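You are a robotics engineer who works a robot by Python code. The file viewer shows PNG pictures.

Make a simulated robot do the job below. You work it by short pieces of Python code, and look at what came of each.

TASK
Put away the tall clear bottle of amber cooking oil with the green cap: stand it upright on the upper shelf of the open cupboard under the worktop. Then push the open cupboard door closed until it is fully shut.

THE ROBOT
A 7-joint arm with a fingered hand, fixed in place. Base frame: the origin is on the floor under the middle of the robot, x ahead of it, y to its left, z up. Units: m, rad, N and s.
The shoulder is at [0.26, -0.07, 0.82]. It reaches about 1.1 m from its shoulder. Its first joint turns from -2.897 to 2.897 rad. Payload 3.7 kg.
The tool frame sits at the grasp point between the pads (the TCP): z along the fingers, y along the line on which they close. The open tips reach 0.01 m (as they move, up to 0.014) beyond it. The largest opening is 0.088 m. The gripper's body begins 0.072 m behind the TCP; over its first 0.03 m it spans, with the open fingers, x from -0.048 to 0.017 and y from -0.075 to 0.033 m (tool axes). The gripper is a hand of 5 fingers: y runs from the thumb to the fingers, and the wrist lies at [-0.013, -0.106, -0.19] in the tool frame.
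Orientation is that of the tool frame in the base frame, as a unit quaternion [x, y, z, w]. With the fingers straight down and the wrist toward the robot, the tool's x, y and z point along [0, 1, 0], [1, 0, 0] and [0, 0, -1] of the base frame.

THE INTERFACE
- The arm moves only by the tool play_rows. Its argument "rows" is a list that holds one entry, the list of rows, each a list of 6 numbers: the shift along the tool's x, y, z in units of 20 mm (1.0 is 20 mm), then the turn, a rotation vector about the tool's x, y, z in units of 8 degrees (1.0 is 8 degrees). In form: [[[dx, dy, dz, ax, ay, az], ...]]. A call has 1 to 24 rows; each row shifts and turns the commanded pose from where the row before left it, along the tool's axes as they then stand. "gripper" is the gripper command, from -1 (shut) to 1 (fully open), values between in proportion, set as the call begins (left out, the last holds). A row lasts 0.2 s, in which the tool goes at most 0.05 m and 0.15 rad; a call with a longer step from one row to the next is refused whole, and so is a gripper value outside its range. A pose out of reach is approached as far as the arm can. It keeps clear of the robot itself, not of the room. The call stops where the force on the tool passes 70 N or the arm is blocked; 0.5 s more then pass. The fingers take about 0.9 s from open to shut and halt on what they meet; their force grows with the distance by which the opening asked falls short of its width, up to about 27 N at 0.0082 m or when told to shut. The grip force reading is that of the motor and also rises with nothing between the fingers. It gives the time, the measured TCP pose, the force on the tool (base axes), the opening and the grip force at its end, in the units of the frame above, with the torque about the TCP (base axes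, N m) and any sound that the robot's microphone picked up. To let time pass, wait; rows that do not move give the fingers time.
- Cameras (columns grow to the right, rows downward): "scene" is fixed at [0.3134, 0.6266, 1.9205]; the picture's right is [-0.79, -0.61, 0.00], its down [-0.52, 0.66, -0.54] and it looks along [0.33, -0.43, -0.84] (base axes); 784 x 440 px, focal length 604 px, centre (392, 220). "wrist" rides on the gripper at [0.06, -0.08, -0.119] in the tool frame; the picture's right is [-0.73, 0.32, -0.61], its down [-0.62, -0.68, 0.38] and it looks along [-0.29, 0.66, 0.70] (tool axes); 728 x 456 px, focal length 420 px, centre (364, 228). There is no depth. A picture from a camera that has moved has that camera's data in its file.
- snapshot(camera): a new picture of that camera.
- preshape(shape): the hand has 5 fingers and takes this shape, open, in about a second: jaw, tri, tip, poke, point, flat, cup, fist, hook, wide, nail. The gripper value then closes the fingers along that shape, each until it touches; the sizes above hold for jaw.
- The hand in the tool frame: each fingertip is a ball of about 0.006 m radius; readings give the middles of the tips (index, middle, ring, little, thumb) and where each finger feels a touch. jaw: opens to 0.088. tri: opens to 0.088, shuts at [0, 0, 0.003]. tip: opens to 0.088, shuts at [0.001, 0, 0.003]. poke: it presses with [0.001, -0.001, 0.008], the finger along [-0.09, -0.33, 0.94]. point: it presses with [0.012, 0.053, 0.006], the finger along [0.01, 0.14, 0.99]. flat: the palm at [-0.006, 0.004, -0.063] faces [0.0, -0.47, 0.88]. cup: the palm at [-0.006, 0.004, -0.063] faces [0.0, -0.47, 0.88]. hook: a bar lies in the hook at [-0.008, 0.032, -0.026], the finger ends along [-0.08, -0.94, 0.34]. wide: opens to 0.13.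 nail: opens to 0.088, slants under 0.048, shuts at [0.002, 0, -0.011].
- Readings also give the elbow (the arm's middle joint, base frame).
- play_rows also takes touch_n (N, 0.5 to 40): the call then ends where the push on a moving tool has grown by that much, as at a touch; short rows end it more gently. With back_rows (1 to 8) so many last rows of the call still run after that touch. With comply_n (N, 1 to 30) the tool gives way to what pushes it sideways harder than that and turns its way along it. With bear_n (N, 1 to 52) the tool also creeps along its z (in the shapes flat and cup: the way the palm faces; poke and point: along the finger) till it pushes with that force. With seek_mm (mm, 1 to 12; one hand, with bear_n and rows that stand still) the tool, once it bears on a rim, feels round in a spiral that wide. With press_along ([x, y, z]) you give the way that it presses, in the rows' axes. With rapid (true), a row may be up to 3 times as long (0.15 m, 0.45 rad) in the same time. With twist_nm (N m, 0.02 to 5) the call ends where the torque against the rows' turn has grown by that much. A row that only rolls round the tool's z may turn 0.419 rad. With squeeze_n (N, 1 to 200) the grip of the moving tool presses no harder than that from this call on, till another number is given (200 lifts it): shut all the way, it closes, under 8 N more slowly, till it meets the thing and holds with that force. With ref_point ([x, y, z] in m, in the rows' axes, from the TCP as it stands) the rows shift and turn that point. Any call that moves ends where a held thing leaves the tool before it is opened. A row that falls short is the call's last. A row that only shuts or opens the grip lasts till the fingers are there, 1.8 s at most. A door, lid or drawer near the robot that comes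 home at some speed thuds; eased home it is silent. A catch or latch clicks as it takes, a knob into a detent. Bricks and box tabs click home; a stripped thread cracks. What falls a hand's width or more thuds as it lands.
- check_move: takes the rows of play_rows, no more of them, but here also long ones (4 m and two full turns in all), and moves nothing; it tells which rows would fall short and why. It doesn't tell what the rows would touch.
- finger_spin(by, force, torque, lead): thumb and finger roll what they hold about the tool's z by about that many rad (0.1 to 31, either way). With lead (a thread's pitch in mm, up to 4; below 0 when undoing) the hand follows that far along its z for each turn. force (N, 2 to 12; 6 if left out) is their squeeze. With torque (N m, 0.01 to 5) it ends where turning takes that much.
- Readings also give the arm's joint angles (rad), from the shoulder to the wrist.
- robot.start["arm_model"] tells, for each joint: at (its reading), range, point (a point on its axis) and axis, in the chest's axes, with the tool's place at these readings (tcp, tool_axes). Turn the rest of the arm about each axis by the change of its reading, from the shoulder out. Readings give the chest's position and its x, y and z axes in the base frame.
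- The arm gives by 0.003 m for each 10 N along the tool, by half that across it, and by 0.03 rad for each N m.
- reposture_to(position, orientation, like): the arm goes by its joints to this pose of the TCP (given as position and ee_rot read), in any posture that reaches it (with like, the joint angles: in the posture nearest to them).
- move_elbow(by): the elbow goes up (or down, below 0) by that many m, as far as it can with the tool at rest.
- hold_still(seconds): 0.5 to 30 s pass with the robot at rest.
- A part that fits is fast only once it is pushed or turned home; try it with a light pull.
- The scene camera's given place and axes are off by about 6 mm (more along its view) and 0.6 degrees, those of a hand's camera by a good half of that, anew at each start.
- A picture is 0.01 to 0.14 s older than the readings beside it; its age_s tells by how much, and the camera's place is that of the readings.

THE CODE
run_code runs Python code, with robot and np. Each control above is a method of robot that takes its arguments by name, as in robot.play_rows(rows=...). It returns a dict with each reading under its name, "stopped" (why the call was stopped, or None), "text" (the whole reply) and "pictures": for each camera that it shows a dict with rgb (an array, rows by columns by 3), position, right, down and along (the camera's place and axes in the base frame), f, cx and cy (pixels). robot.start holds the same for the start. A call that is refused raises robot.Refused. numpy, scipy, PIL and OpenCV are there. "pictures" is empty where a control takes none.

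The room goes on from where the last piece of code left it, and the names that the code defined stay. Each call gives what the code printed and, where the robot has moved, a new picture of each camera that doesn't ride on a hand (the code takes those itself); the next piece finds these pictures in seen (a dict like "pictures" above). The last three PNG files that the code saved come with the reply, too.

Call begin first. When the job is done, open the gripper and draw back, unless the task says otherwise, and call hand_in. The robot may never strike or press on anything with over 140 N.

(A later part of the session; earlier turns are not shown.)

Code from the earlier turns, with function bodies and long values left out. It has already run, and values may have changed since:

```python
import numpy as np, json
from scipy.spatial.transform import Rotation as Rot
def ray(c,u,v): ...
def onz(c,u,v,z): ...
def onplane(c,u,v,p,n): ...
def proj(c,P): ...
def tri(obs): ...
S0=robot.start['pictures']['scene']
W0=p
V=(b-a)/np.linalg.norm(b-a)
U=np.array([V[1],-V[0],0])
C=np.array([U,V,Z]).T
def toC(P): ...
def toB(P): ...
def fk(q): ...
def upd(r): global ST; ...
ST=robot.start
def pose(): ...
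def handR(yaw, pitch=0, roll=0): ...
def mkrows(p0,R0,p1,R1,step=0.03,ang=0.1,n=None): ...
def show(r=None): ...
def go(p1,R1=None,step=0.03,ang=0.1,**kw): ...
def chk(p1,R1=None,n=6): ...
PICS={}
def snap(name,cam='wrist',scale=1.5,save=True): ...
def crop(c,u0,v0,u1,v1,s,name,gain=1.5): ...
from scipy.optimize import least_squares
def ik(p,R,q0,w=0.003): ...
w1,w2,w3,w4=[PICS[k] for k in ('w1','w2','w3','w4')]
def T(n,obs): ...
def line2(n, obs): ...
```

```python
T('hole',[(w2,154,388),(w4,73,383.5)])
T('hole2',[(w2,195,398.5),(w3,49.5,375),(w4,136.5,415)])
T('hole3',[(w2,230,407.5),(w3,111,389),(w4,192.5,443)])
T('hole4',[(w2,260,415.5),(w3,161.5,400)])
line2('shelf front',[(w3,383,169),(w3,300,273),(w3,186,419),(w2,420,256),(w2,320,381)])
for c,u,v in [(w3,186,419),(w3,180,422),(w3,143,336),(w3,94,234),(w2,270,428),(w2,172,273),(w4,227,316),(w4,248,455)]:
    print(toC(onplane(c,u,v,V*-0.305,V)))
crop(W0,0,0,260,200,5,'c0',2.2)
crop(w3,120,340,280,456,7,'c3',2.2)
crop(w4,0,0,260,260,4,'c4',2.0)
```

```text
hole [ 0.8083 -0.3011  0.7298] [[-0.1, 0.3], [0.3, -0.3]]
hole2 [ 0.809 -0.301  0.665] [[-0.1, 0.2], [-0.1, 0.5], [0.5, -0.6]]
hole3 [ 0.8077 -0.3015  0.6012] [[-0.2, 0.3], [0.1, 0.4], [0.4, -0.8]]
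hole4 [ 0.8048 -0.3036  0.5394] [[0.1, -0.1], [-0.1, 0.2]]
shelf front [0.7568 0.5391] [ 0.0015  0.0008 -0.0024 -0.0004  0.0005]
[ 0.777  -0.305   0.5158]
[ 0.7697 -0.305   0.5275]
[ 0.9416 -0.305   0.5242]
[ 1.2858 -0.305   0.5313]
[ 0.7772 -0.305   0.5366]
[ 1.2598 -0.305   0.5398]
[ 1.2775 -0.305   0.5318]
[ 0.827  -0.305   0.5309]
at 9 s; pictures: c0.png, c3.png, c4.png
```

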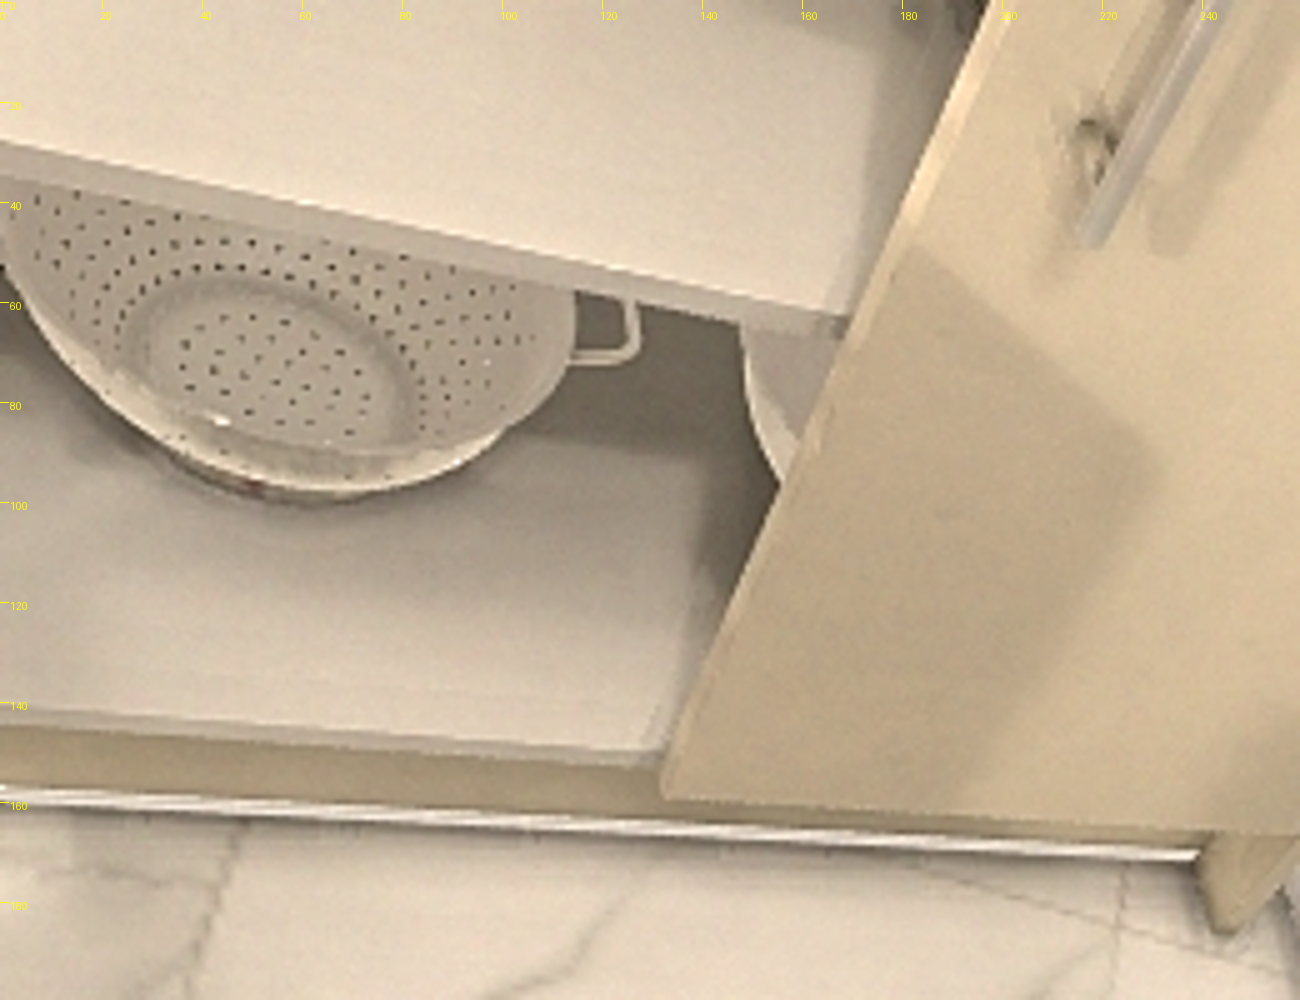

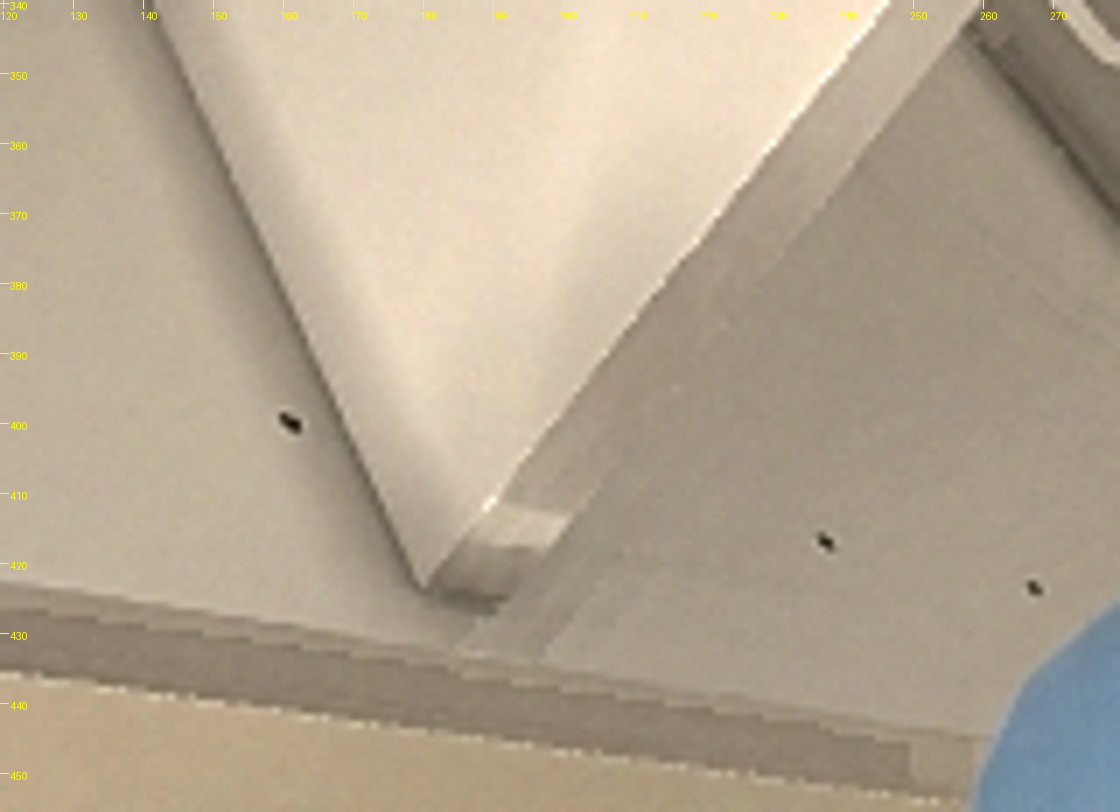

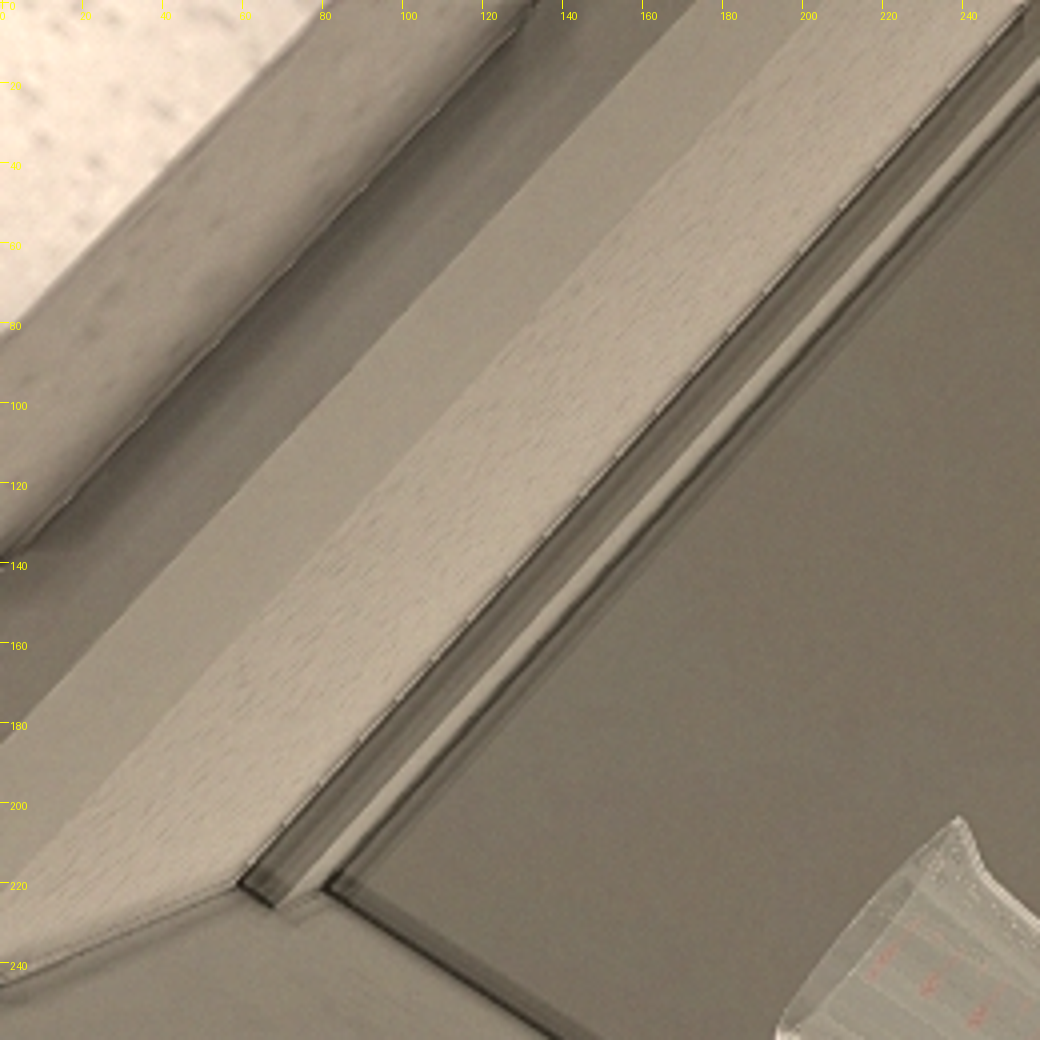

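```python
for n,(u,v) in dict(d0=(517,267),d1=(518,274),h0=(339,284),h1=(339,292)).items(): print(n,toC(onz(S0,u,v,0.87)))
for n,(u,v) in dict(a=(157,283.5),b=(179,277.5),c=(187,266)).items(): print(n,toC(onz(S0,u,v,0.91)))
go((0.5,-0.53,0.9),handR(0,10))
go((0.52,-0.48,1.12),handR(0,5))
go((0.72,-0.42,1.12),handR(-15,5))
snap('w5')
```

```text
d0 [ 0.3529 -0.3082  0.87  ]
d1 [ 0.3545 -0.2928  0.87  ]
h0 [ 0.7038 -0.3109  0.87  ]
h1 [ 0.7049 -0.2938  0.87  ]
a [ 1.0391 -0.3301  0.91  ]
b [ 0.9993 -0.3382  0.91  ]
c [ 0.9861 -0.3613  0.91  ]
t 11.1 p [ 0.4983 -0.5285  0.9026] x [0.1764 0.     0.9843] hand [ 0.9845  0.0006 -0.1765] F [0.0644 0.6371 0.1   ] T [-0.0141 -0.0001 -0.03  ] w 0.0879 g 0.0 stop None
  q [-0.021, 0.194, -0.424, 2.466, 1.869, 1.295, -1.063] elbow [ 0.2159 -0.3293  1.2714] wrist [ 0.2838 -0.5579  0.9284] {}
t 13.0 p [ 0.5216 -0.4793  1.1175] x [0.0864 0.0004 0.9963] hand [ 0.9964  0.007  -0.0864] F [-0.2086 -0.3557 -0.1   ] T [0.   0.   0.05] w 0.0879 g 0.1 stop None
  q [-0.154, -0.23, -0.34, 2.281, 1.74, 0.96, -0.543] elbow [ 0.075  -0.2031  1.2815] wrist [ 0.3057 -0.5094  1.1249] {}
t 15.4 p [ 0.719  -0.4215  1.1209] x [ 0.0859 -0.0243  0.996 ] hand [ 0.9615 -0.2608 -0.0893] F [-0.8485 -0.0085  0.6   ] T [ 0.0073 -0.0211  0.    ] w 0.0879 g 0.0 stop None
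  q [-0.248, -0.056, 0.108, 2.121, 2.759, 0.431, -1.23] elbow [ 0.1519 -0.2405  1.2892] wrist [ 0.5025 -0.3926  1.1286] {}
at 15 s; pictures: scene, w5.png
```

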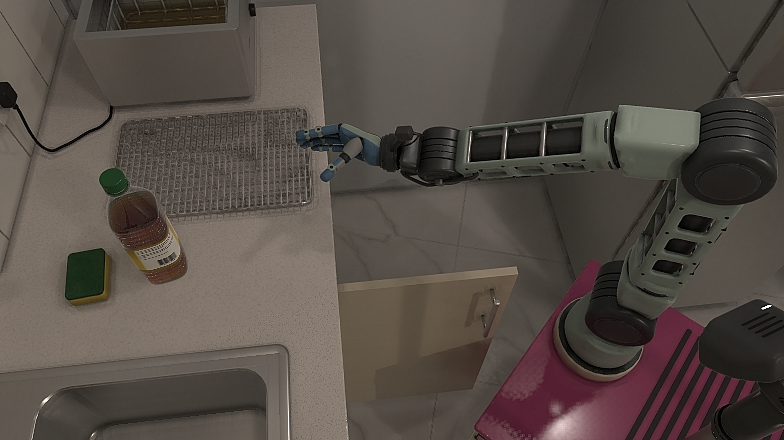

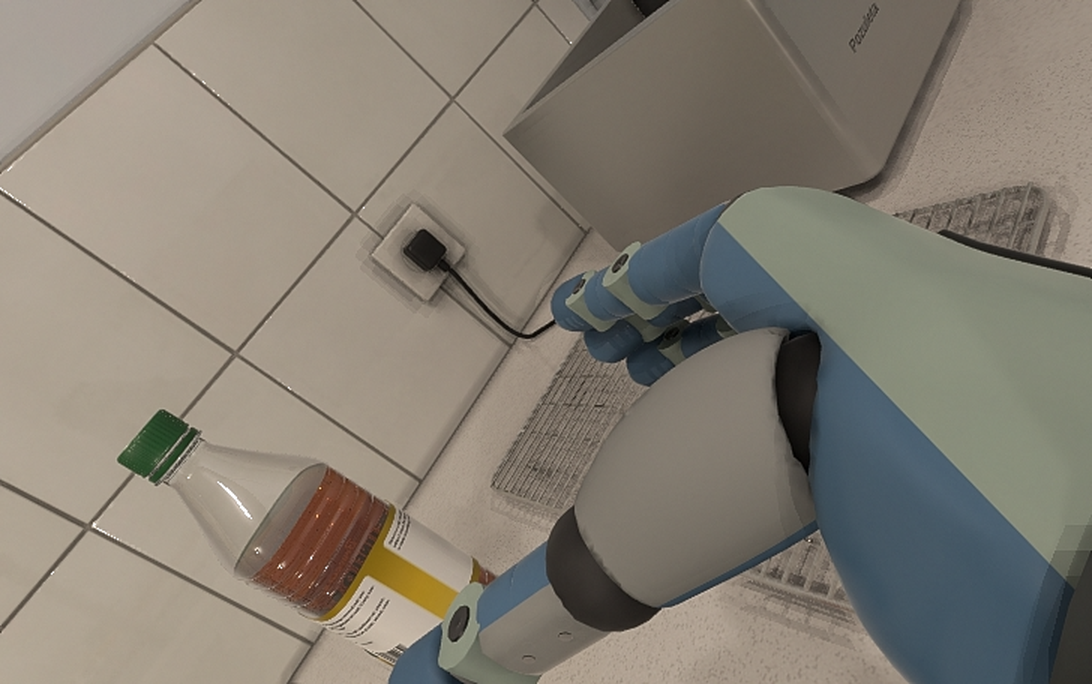

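```python
go((0.66,-0.42,1.25),handR(-10,10))
q=np.array(ST['joint angles']);qf=q.copy();qf[4]-=np.pi;qf[5]*=-1;qf[6]+=np.pi
print(qf,fk(qf)[1],fk(q)[1])
for s in np.linspace(0,1,7): print(toC(fk(q+(qf-q)*s)[1]))
```

```text
t 17.5 p [ 0.6609 -0.4186  1.249 ] x [ 0.1708 -0.0291  0.9849] hand [ 0.9696 -0.1738 -0.1733] F [-0.8414 -0.7155  0.6   ] T [ 0.0001 -0.0141 -0.01  ] w 0.0879 g 0.1 stop None
  q [-0.428, -0.223, -0.141, 1.915, 1.353, 0.307, 0.136] elbow [ 0.0787 -0.2154  1.2837] wrist [ 0.4436 -0.409   1.2748] {}
[-0.428  -0.223  -0.141   1.915  -1.7886 -0.307   3.2776] [0.763  0.1641 1.2497] [0.763  0.1641 1.2498]
[ 0.6597 -0.4169  1.2498]
[ 0.6536 -0.4473  1.2322]
[ 0.6484 -0.4735  1.2389]
[ 0.6483 -0.4816  1.2593]
[ 0.6531 -0.468   1.2762]
[ 0.6589 -0.4413  1.2747]
[ 0.6597 -0.4169  1.2497]
at 18 s; pictures: scene
```

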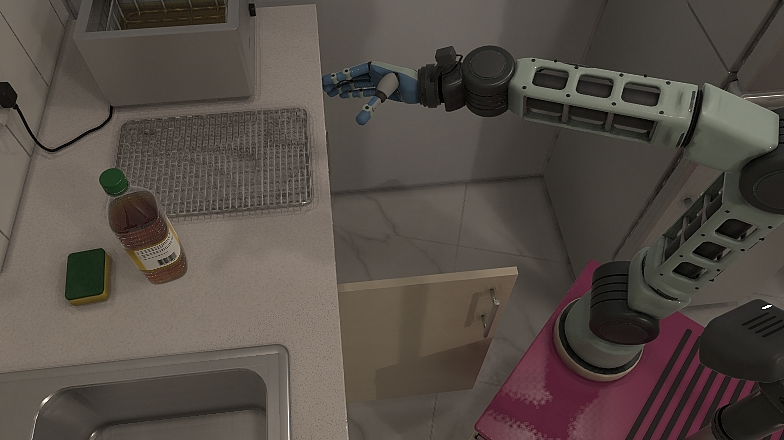

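```python
P=np.array([0.68,-0.47,1.2]);R=handR(-15,-3)
qq,e=ik(P,R,np.array([-0.25,-0.1,0.0,2.1,-0.3,-0.45,1.9]));print(qq,e)
q=np.array(ST['joint angles'])
for s in np.linspace(0,1,7): print(toC(fk(q+(qq-q)*s)[1]))
r=upd(robot.reposture_to(position=toB(P).tolist(),orientation=Rot.from_matrix(C@R).as_quat().tolist(),like=qq.tolist()));show()
r=upd(robot.preshape(shape='wide'));print(r['text'])
go((0.80,-0.42,1.10),handR(-8,8))
snap('w6')
```

```text
[-0.28   -0.1097 -0.0712  2.0543 -0.651  -0.5191  2.1642] 6.08785162586668e-05
[ 0.6597 -0.4169  1.2498]
[ 0.6586 -0.4577  1.2175]
[ 0.6557 -0.4929  1.204 ]
[ 0.656  -0.5144  1.2046]
[ 0.6615 -0.5174  1.2103]
[ 0.671  -0.5013  1.2114]
[ 0.68 -0.47  1.2 ]
t 20.5 p [ 0.6795 -0.4709  1.1999] x [-0.0535  0.0135  0.9985] hand [ 0.9641 -0.2604  0.0552] F [-0.4271  0.2786 -1.1   ] T [-0.0216  0.0351  0.03  ] w 0.0879 g 0.2 stop None
  q [-0.33, -0.113, -0.112, 2.056, -0.634, -0.511, 2.145] elbow [ 0.1225 -0.234   1.2869] wrist [ 0.4653 -0.441   1.1765] {}
clock: 21.4
position: [0.8151, 0.1393, 1.2]
ee_rot: [0.572, 0.388, 0.611, -0.386]
wrist_force: [1.0, 0.0, -0.6]
wrist_torque: [-0.01, 0.06, 0.03]
width: 0.1272
grip_force: 0.1
shape: wide
fingertips: [[0.0048, 0.0698, -0.0105], [-0.0094, 0.0713, -0.0095], [-0.0238, 0.0678, -0.0122], [-0.0372, 0.0637, -0.0296], [-0.0007, -0.0699, -0.0118]]
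joint angles: [-0.33, -0.113, -0.112, 2.056, -0.634, -0.511, 2.143]
elbow: [0.2513, -0.0813, 1.2869]
chest position: [0.2604, -0.0005, 0.8194]
chest axes: [[1.0, 0.0, -0.0009], [0.0, 1.0, 0.0002], [0.0009, -0.0002, 1.0]]
t 23.5 p [ 0.7999 -0.4174  1.1003] x [ 0.1403 -0.0158  0.99  ] hand [ 0.9811 -0.134  -0.1412] F [0.0686 0.2128 0.2   ] T [-0.0001  0.0141  0.04  ] w 0.1296 g 0.0 stop None
  q [-0.401, 0.122, -0.021, 1.943, -0.66, -0.431, 2.147] elbow [ 0.2283 -0.2705  1.2785] wrist [ 0.5821 -0.4163  1.1186] {}
at 24 s; pictures: scene, w6.png
```

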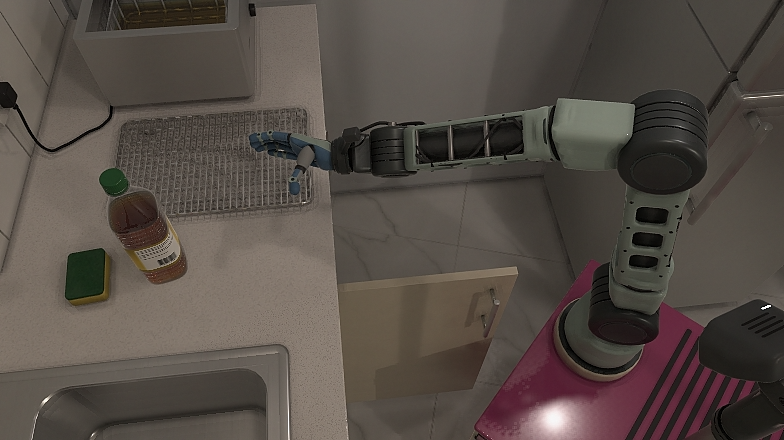

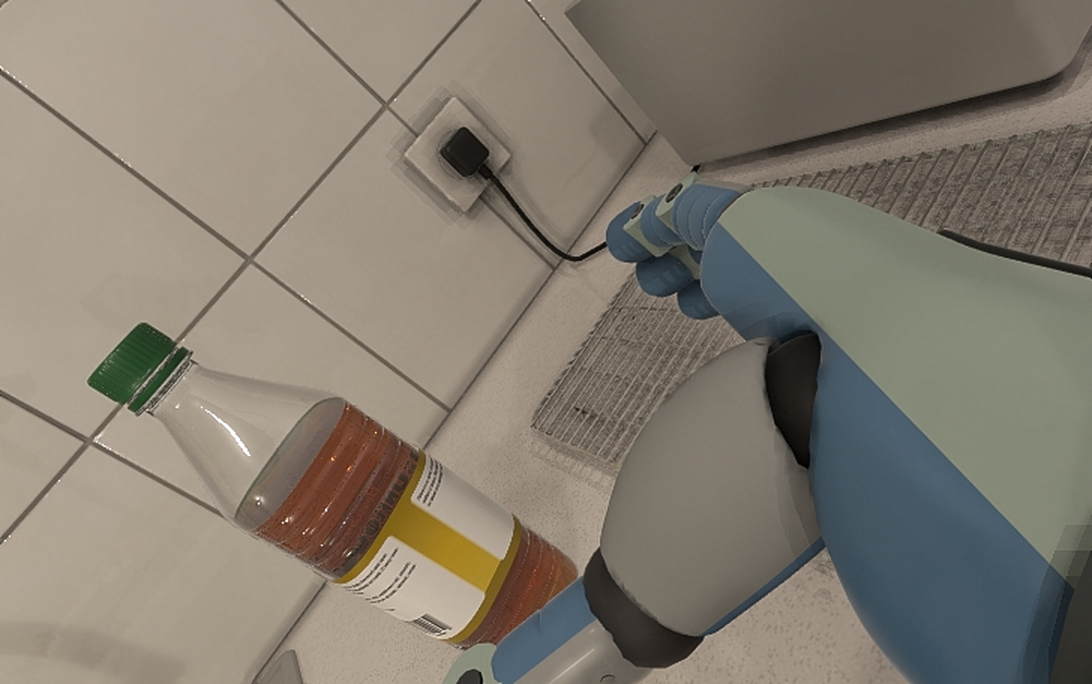

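```python
w5,w6=PICS['w5'],PICS['w6']
crop(w6,40,200,400,456,4,'c6',1.4)
crop(w5,60,260,350,456,4,'c5',1.4)
T('cap',[(w1,13.5,154),(w5,93,290),(w6,76,235)])
T('cap',[(S0,111,176),(w1,13.5,154),(w5,93,290),(w6,76,235)])
```

```text
cap [ 1.0255 -0.3544  1.1877] [[-0.2, 0.6], [-1.6, 0.1], [2.5, -1.1]]
cap [ 1.0177 -0.3576  1.1897] [[1.5, 5.2], [-0.4, -0.7], [-1.5, -3.5], [1.6, -5.3]]
at 24 s; pictures: c6.png, c5.png
```

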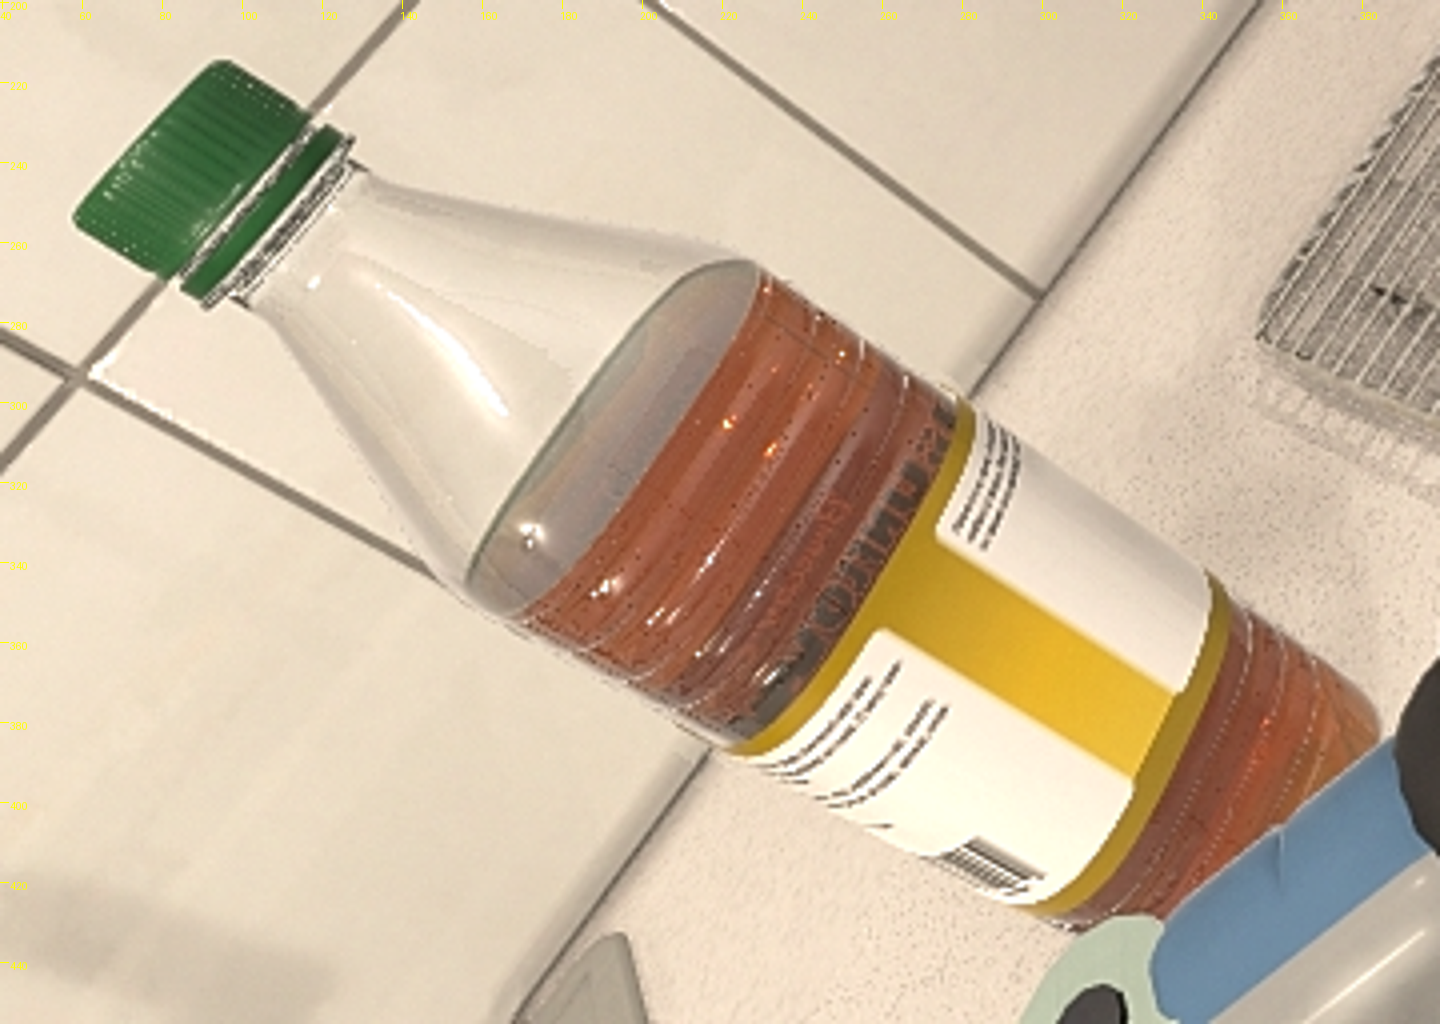

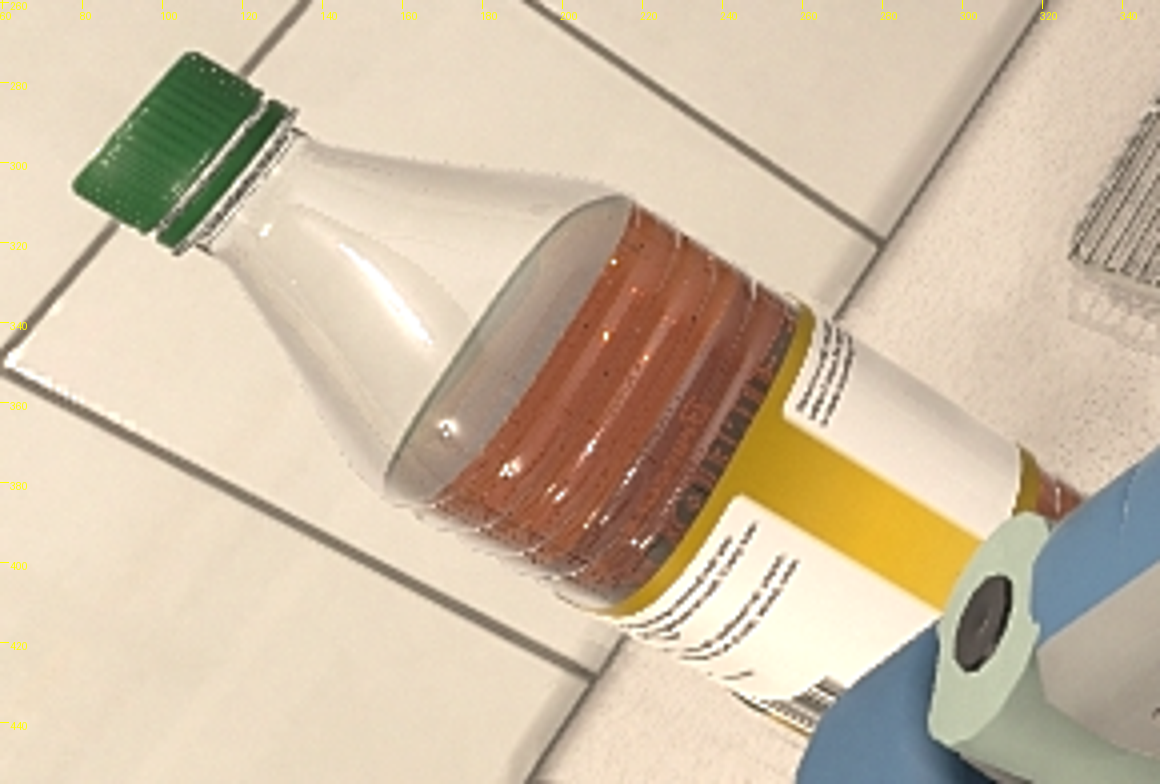

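```python
A=T('A',[(w1,120.5,207),(w5,255.7,362),(w6,273.7,331)])
B=T('B',[(w1,112.5,218),(w5,244,383),(w6,260,357)])
Cc=T('C',[(w1,155,229),(w6,333,372)])
D=T('D',[(w1,149,238),(w6,322,394)])
oil6=[(228,268),(225,264.5),(214,267),(203,276),(190,292),(175,314),(162,334),(157,345),(160,351),(167,352.5),(180,343),(195,325),(210,303),(222,284)]
oil5=[(218,311),(214,308.5),(203,313),(192,325),(178,344),(165,364),(157,378),(158,383),(165,384.5),(176,376),(190,359),(203,339),(213,322)]
lab6=[(279,299),(279,306),(272,321),(260,342),(250,359),(238,376),(226,383)]
lab5=[(259,335),(257,346),(248,362),(238,380),(226,399),(213,410)]
sil=[(w6,229,267),(w6,281,299),(w6,343,343),(w6,165,354),(w6,217,386),(w6,297,427),(w5,219,310),(w5,260,334),(w5,315,371),(w5,160,385),(w5,205,410),(w1,96,173),(w1,127,191),(w1,165,215),(w1,64,213),(w1,95,231),(w1,137,253)]
def se(p,x):
    cu,cv,th,a,n=x[:5];d=p[:2]-[cu,cv];c,s=np.cos(th),np.sin(th)
    X=c*d[0]+s*d[1];Y=-s*d[0]+c*d[1]
    return (abs(X)**n+abs(Y)**n)**(1/n)-a
def f(x):
    r=[]
    for c,L,z in((w6,oil6,x[5]),(w5,oil5,x[5]),(w6,lab6,x[6]),(w5,lab5,x[6])):
        for u,v in L: r.append(se(toC(onz(c,u,v,z)),x)*0.4)
    for c,u,v in sil:
        o,d=ray(c,u,v);o=toC(o);d=toC(d);t0=(x[0]-o[0])/d[0]
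        r.append(min(se(o+d*t,x) for t in t0+np.linspace(-.04,.04,81)))
    return r
s=least_squares(f,[1.025,-0.355,0.1,0.037,3.,1.09,1.04],x_scale=[.01,.01,.2,.01,1,.01,.01]);print(s.x,np.degrees(s.x[2]),np.std(s.fun))
for c,u,v in [(w1,188,238),(w1,180,251),(w1,170,263)]: print(toC(onplane(c,u,v,U*0.992,U)))
```

```text
A [ 0.9724 -0.3777  1.0437] [[0.5, 1.7], [-1.2, -1.5], [0.3, -1.6]]
B [ 0.9611 -0.3588  1.0457] [[0.1, 1.7], [-0.5, -1.3], [0.3, -2.1]]
C [ 0.9664 -0.3772  0.9831] [[-0.3, 1.0], [0.3, -2.2]]
D [ 0.9636 -0.3595  0.9819] [[-0.5, 1.2], [0.7, -2.8]]
[ 1.0179 -0.3558  0.38    0.0386  3.4428  1.0922  1.0436] 21.774596251374284 0.001043458779565831
[ 0.992  -0.3902  0.9173]
[ 0.992  -0.3626  0.9127]
[ 0.992  -0.3349  0.9123]
at 24 s; pictures: none, as the robot has not moved
```

```python
go((0.86,-0.27,1.10),handR(-35,5))
snap('w7')
Rg=handR(18-37.08,0)
print(Rg)
go(np.array([1.018,-0.356,1.04])-Rg[:,2]*0.11,Rg)
snap('w8')
crop(PICS['w7'],0,0,728,456,2,'c7',1.3)
crop(PICS['w8'],0,0,728,456,2,'c8',1.3)
```

```text
t 25.1 p [ 0.8593 -0.2717  1.1011] x [ 0.0754 -0.0553  0.9956] hand [ 0.8116 -0.577  -0.0936] F [ 0.9199 -0.0615 -0.9   ] T [ 0.0283  0.0003 -0.01  ] w 0.1296 g 0.1 stop None
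  q [-1.033, 0.23, -0.168, 1.827, 1.201, -0.761, 0.62] elbow [ 0.281  -0.2029  1.2637] wrist [ 0.6648 -0.1706  1.1098] {}
[[ 0.      0.309   0.9511]
 [ 0.     -0.9511  0.309 ]
 [ 1.      0.      0.    ]]
t 26.6 p [ 0.9147 -0.3894  1.0389] x [-0.0055  0.0013  1.    ] hand [ 0.9481 -0.3186  0.0056] F [-0.4928 -0.2171  0.3   ] T [0.0069 0.0213 0.02  ] w 0.1296 g 0.0 stop None
  q [-0.63, 0.391, -0.073, 1.808, 0.183, -0.641, 1.45] elbow [ 0.3507 -0.2673  1.2362] wrist [ 0.7005 -0.3474  1.0266] {}
at 27 s; pictures: scene, w8.png, c7.png, c8.png
```

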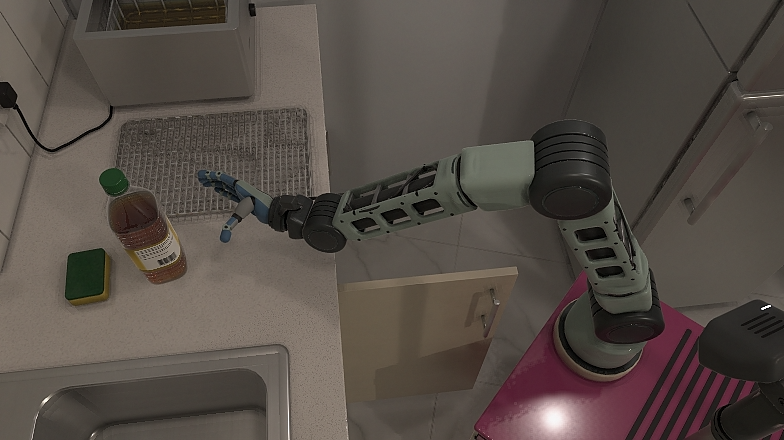

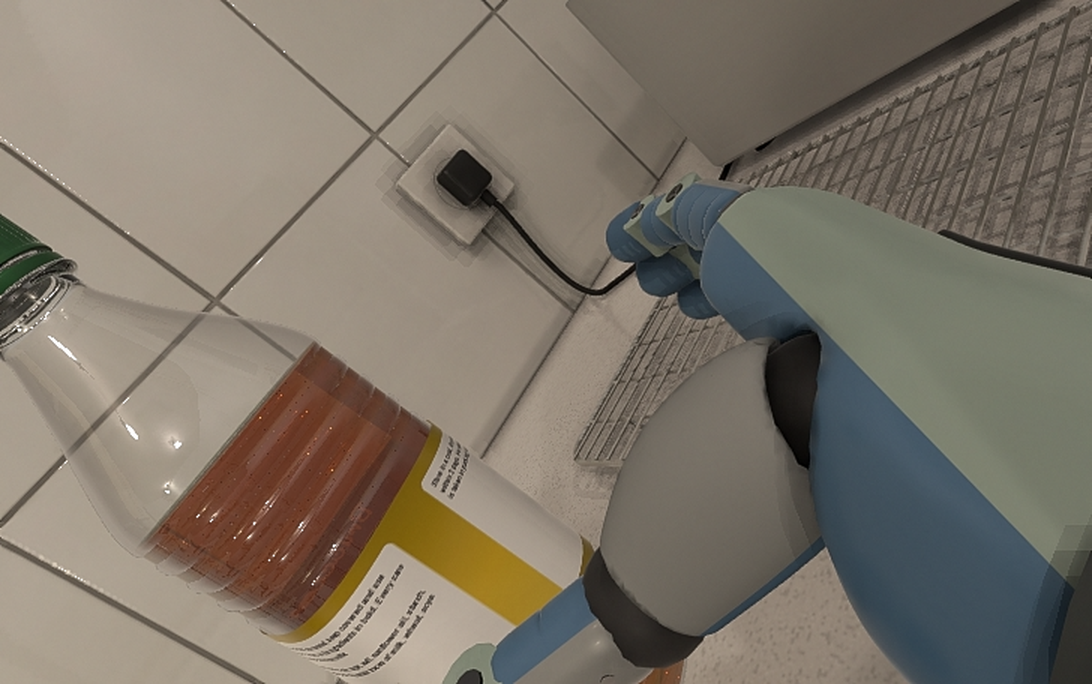

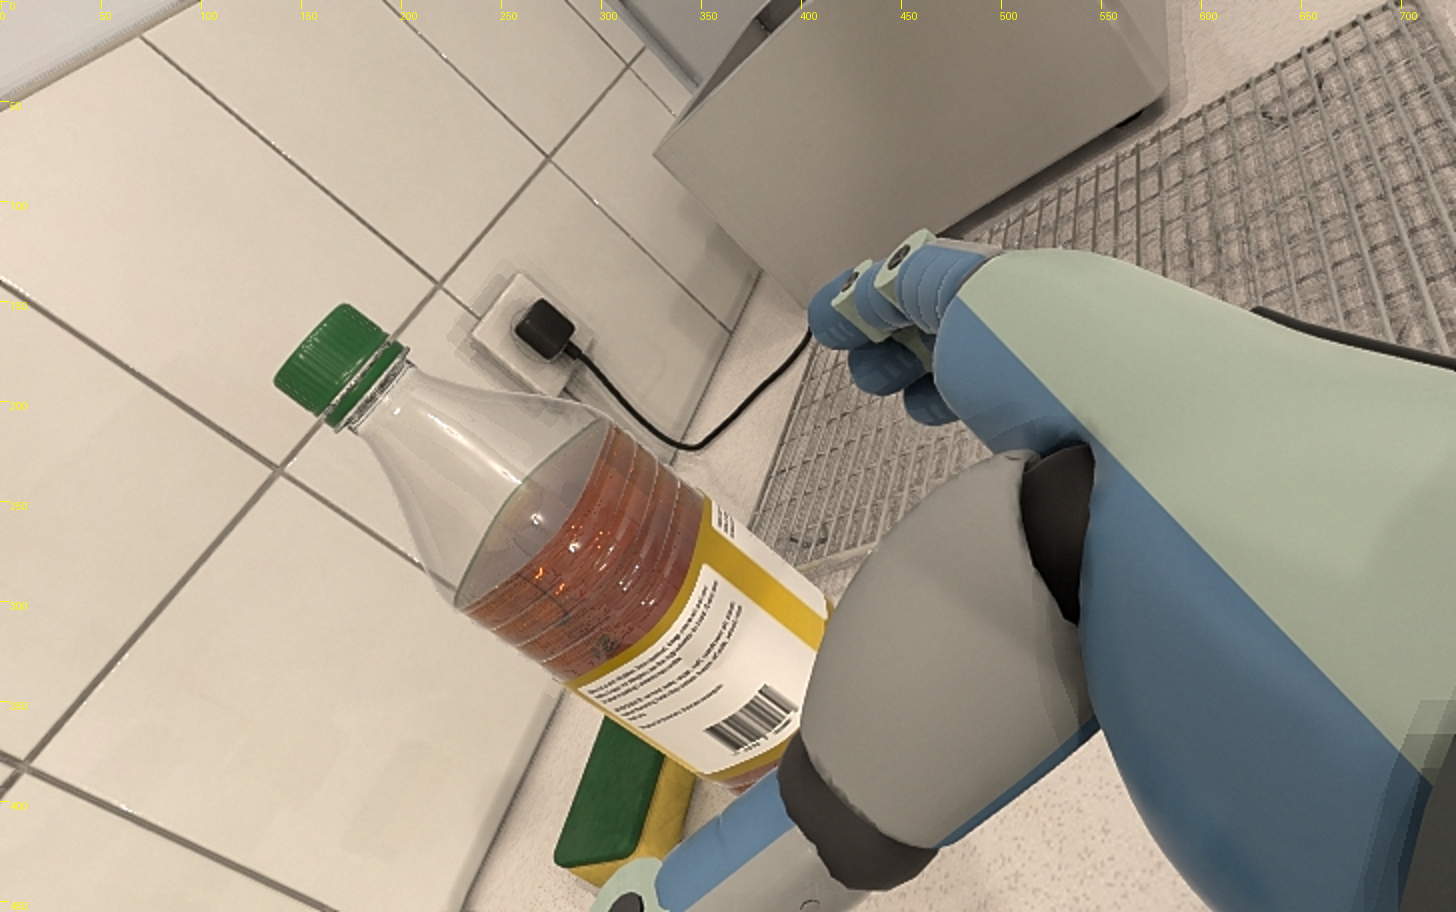

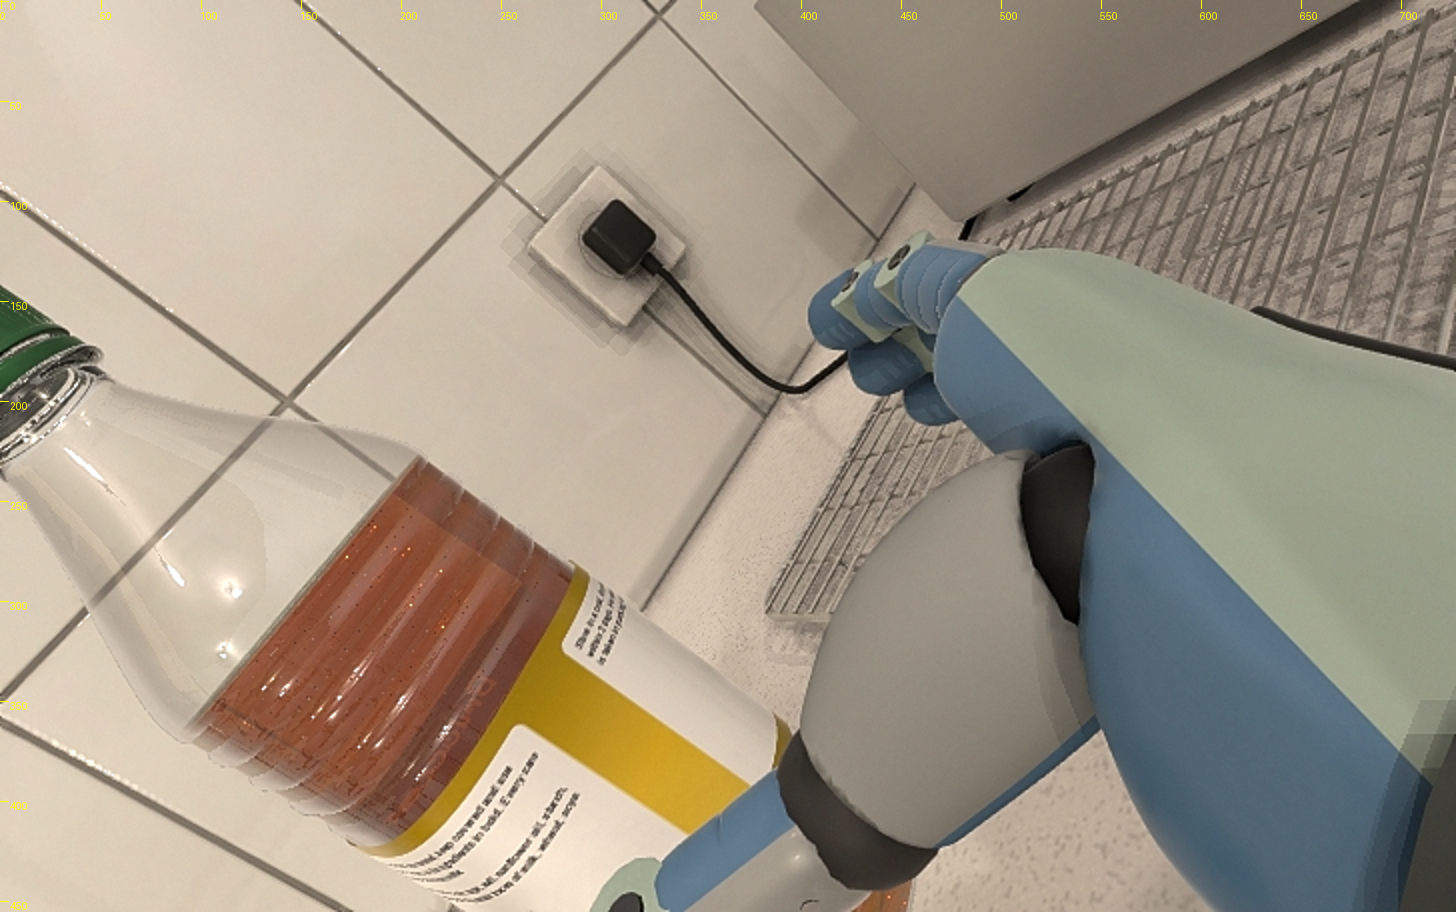

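```python
w7,w8=PICS['w7'],PICS['w8']
A=T('A',[(w5,255.7,362),(w6,273.7,331),(w7,355.5,261),(w8,280,323)])
B=T('B',[(w5,244,383),(w6,260,357),(w7,352,281),(w8,259,360.5)])
T('cap',[(w1,13.5,154),(w5,93,290),(w6,76,235),(w7,155,171)])
sil+=[(w7,307,212),(w7,354,247),(w7,414,298),(w7,226,303),(w7,281,341),(w7,352,387),(w8,212,227),(w8,288,281),(w8,389,356),(w8,92,367),(w8,176,423)]
lab7=[(352,248),(348,270),(340,292),(325,315),(305,329),(285,339)]
lab8=[(287,285),(277,305),(258,338),(235,378),(213,408),(196,421)]
oil7=[(306,213),(299,236),(283,262),(262,281),(240,297),(227,301),(235,279),(256,248),(275,229),(295,214)]
def f(x):
    r=[]
    for c,L,z in((w6,oil6,x[5]),(w5,oil5,x[5]),(w7,oil7,x[5]),(w6,lab6,x[6]),(w5,lab5,x[6]),(w7,lab7,x[6]),(w8,lab8,x[6])):
        for u,v in L: r.append(se(toC(onz(c,u,v,z)),x)*0.4)
    for c,u,v in sil:
        o,d=ray(c,u,v);o=toC(o);d=toC(d);t0=(x[0]-o[0])/d[0]
        r.append(min(se(o+d*t,x) for t in t0+np.linspace(-.06,.06,121)))
    return r
s=least_squares(f,s.x,x_scale=[.01,.01,.2,.01,1,.01,.01]);print(s.x,np.degrees(s.x[2]),np.std(s.fun))
m=(A+B)/2;print(m,np.degrees(np.arctan2(s.x[1]-m[1],s.x[0]-m[0])))
```

```text
A [ 0.9759 -0.3763  1.0411] [[-0.8, 0.4], [0.6, 0.4], [-0.2, 0.4], [0.9, -1.8]]
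B [ 0.9703 -0.3564  1.0408] [[-0.4, 1.0], [0.3, -0.6], [-0.2, -0.2], [0.5, -0.5]]
cap [ 1.0137 -0.3562  1.188 ] [[0.0, 1.3], [-1.1, -0.8], [1.8, -1.8], [-0.2, 0.4]]
[ 1.0126 -0.3562  0.3322  0.0384  3.8371  1.0934  1.0456] 19.03386524262129 0.0010774680949689427
[ 0.9731 -0.3664  1.0409] 14.424322904046575
at 27 s; pictures: none, as the robot has not moved
```

```python
BC=np.array([1.012,-0.356,1.035]);Rg=handR(17-37.08,0)
go(BC-Rg[:,2]*0.07,Rg,step=0.015)
go(BC-Rg[:,2]*0.015,Rg,step=0.005,touch_n=2.0)
snap('w9')
print(ST['text'])
```

```text
t 27.6 p [ 0.9457 -0.3765  1.0359] x [ 0.0062 -0.0044  1.    ] hand [ 0.9381 -0.3468 -0.0073] F [-0.3528 -0.0742 -0.2   ] T [ 0.0071 -0.007   0.    ] w 0.1296 g 0.1 stop None
  q [-0.689, 0.447, -0.098, 1.724, 0.318, -0.609, 1.349] elbow [ 0.3751 -0.2553  1.2235] wrist [ 0.733  -0.3279  1.0245] {}
t 30.3 p [ 0.9974 -0.361   1.0338] x [-0.0014  0.0062  1.    ] hand [ 0.9406 -0.3402  0.0034] F [-0.2955  1.2699  0.1   ] T [-0.0214  0.021   0.01  ] w 0.1296 g 0.0 stop None
  q [-0.721, 0.541, -0.105, 1.569, 0.386, -0.564, 1.286] elbow [ 0.412  -0.2521  1.1986] wrist [ 0.7835 -0.3144  1.0232] {}
clock: 30.3
position: [0.965, 0.4404, 1.0338]
ee_rot: [0.606, 0.364, 0.608, -0.36]
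wrist_force: [-1.1, 0.7, 0.1]
wrist_torque: [-0.03, 0.0, 0.01]
width: 0.1296
grip_force: 0.0
shape: wide
fingertips: [[0.0047, 0.0706, -0.0136], [-0.009, 0.0714, -0.0114], [-0.0229, 0.0723, -0.0138], [-0.0372, 0.0637, -0.0296], [-0.0004, -0.0721, -0.0132]]
joint angles: [-0.721, 0.541, -0.105, 1.569, 0.386, -0.564, 1.286]
elbow: [0.4707, 0.1084, 1.1986]
joints allow a turn about the tool's z of: [3.491, -6.283]
chest position: [0.2611, 0.0006, 0.8196]
chest axes: [[1.0, 0.0, -0.0012], [0.0, 1.0, -0.0005], [0.0012, 0.0005, 1.0]]
at 30 s; pictures: scene, w9.png
```

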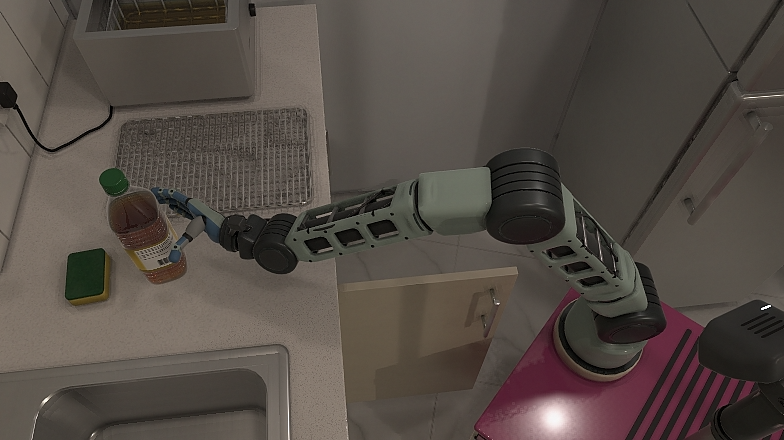

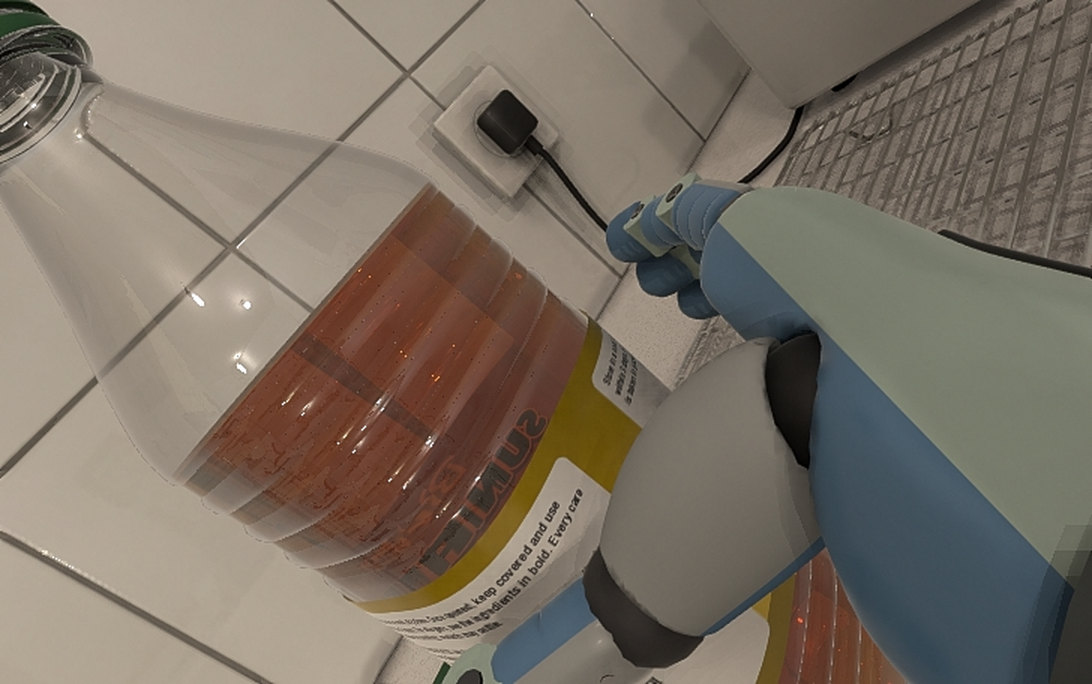

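```python
w9=PICS['w9']
T('A',[(w7,355.5,261),(w8,280,323),(w9,394,253)])
T('B',[(w7,352,281),(w8,259,360.5),(w9,374,304)])
go(BC+Rg[:,2]*0.009,Rg,step=0.003,touch_n=2.0)
snap('w10')
print(ST['text'])
```

```text
A [ 0.9741 -0.3753  1.0418] [[0.2, 0.3], [-0.4, -0.6], [0.1, 0.0]]
B [ 0.9699 -0.356   1.0409] [[-0.1, 0.0], [-0.1, 0.3], [0.3, -0.6]]
t 32.6 p [ 1.0203 -0.3518  1.036 ] x [ 0.001  -0.0017  1.    ] hand [ 0.9377 -0.3479 -0.0016] F [ 0.0042 -0.4242 -0.1   ] T [ 0.0354 -0.0067 -0.03  ] w 0.1296 g 0.1 stop None
  q [-0.747, 0.586, -0.12, 1.489, 0.459, -0.531, 1.239] elbow [ 0.4301 -0.2457  1.1853] wrist [ 0.8074 -0.3044  1.0241] {}
clock: 32.6
position: [0.9749, 0.463, 1.036]
ee_rot: [0.609, 0.359, 0.608, -0.36]
wrist_force: [0.3, -0.3, -0.1]
wrist_torque: [0.03, 0.02, -0.03]
width: 0.1296
grip_force: 0.1
shape: wide
fingertips: [[0.0047, 0.0706, -0.0136], [-0.009, 0.0714, -0.0114], [-0.0229, 0.0723, -0.0138], [-0.0372, 0.0637, -0.0296], [-0.0004, -0.0721, -0.0132]]
joint angles: [-0.747, 0.586, -0.12, 1.489, 0.459, -0.531, 1.239]
elbow: [0.4791, 0.1256, 1.1853]
joints allow a turn about the tool's z of: [3.316, -6.283]
chest position: [0.2611, 0.0006, 0.8195]
chest axes: [[1.0, 0.0, -0.0012], [0.0, 1.0, -0.0005], [0.0012, 0.0005, 1.0]]
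at 33 s; pictures: scene, w10.png
```

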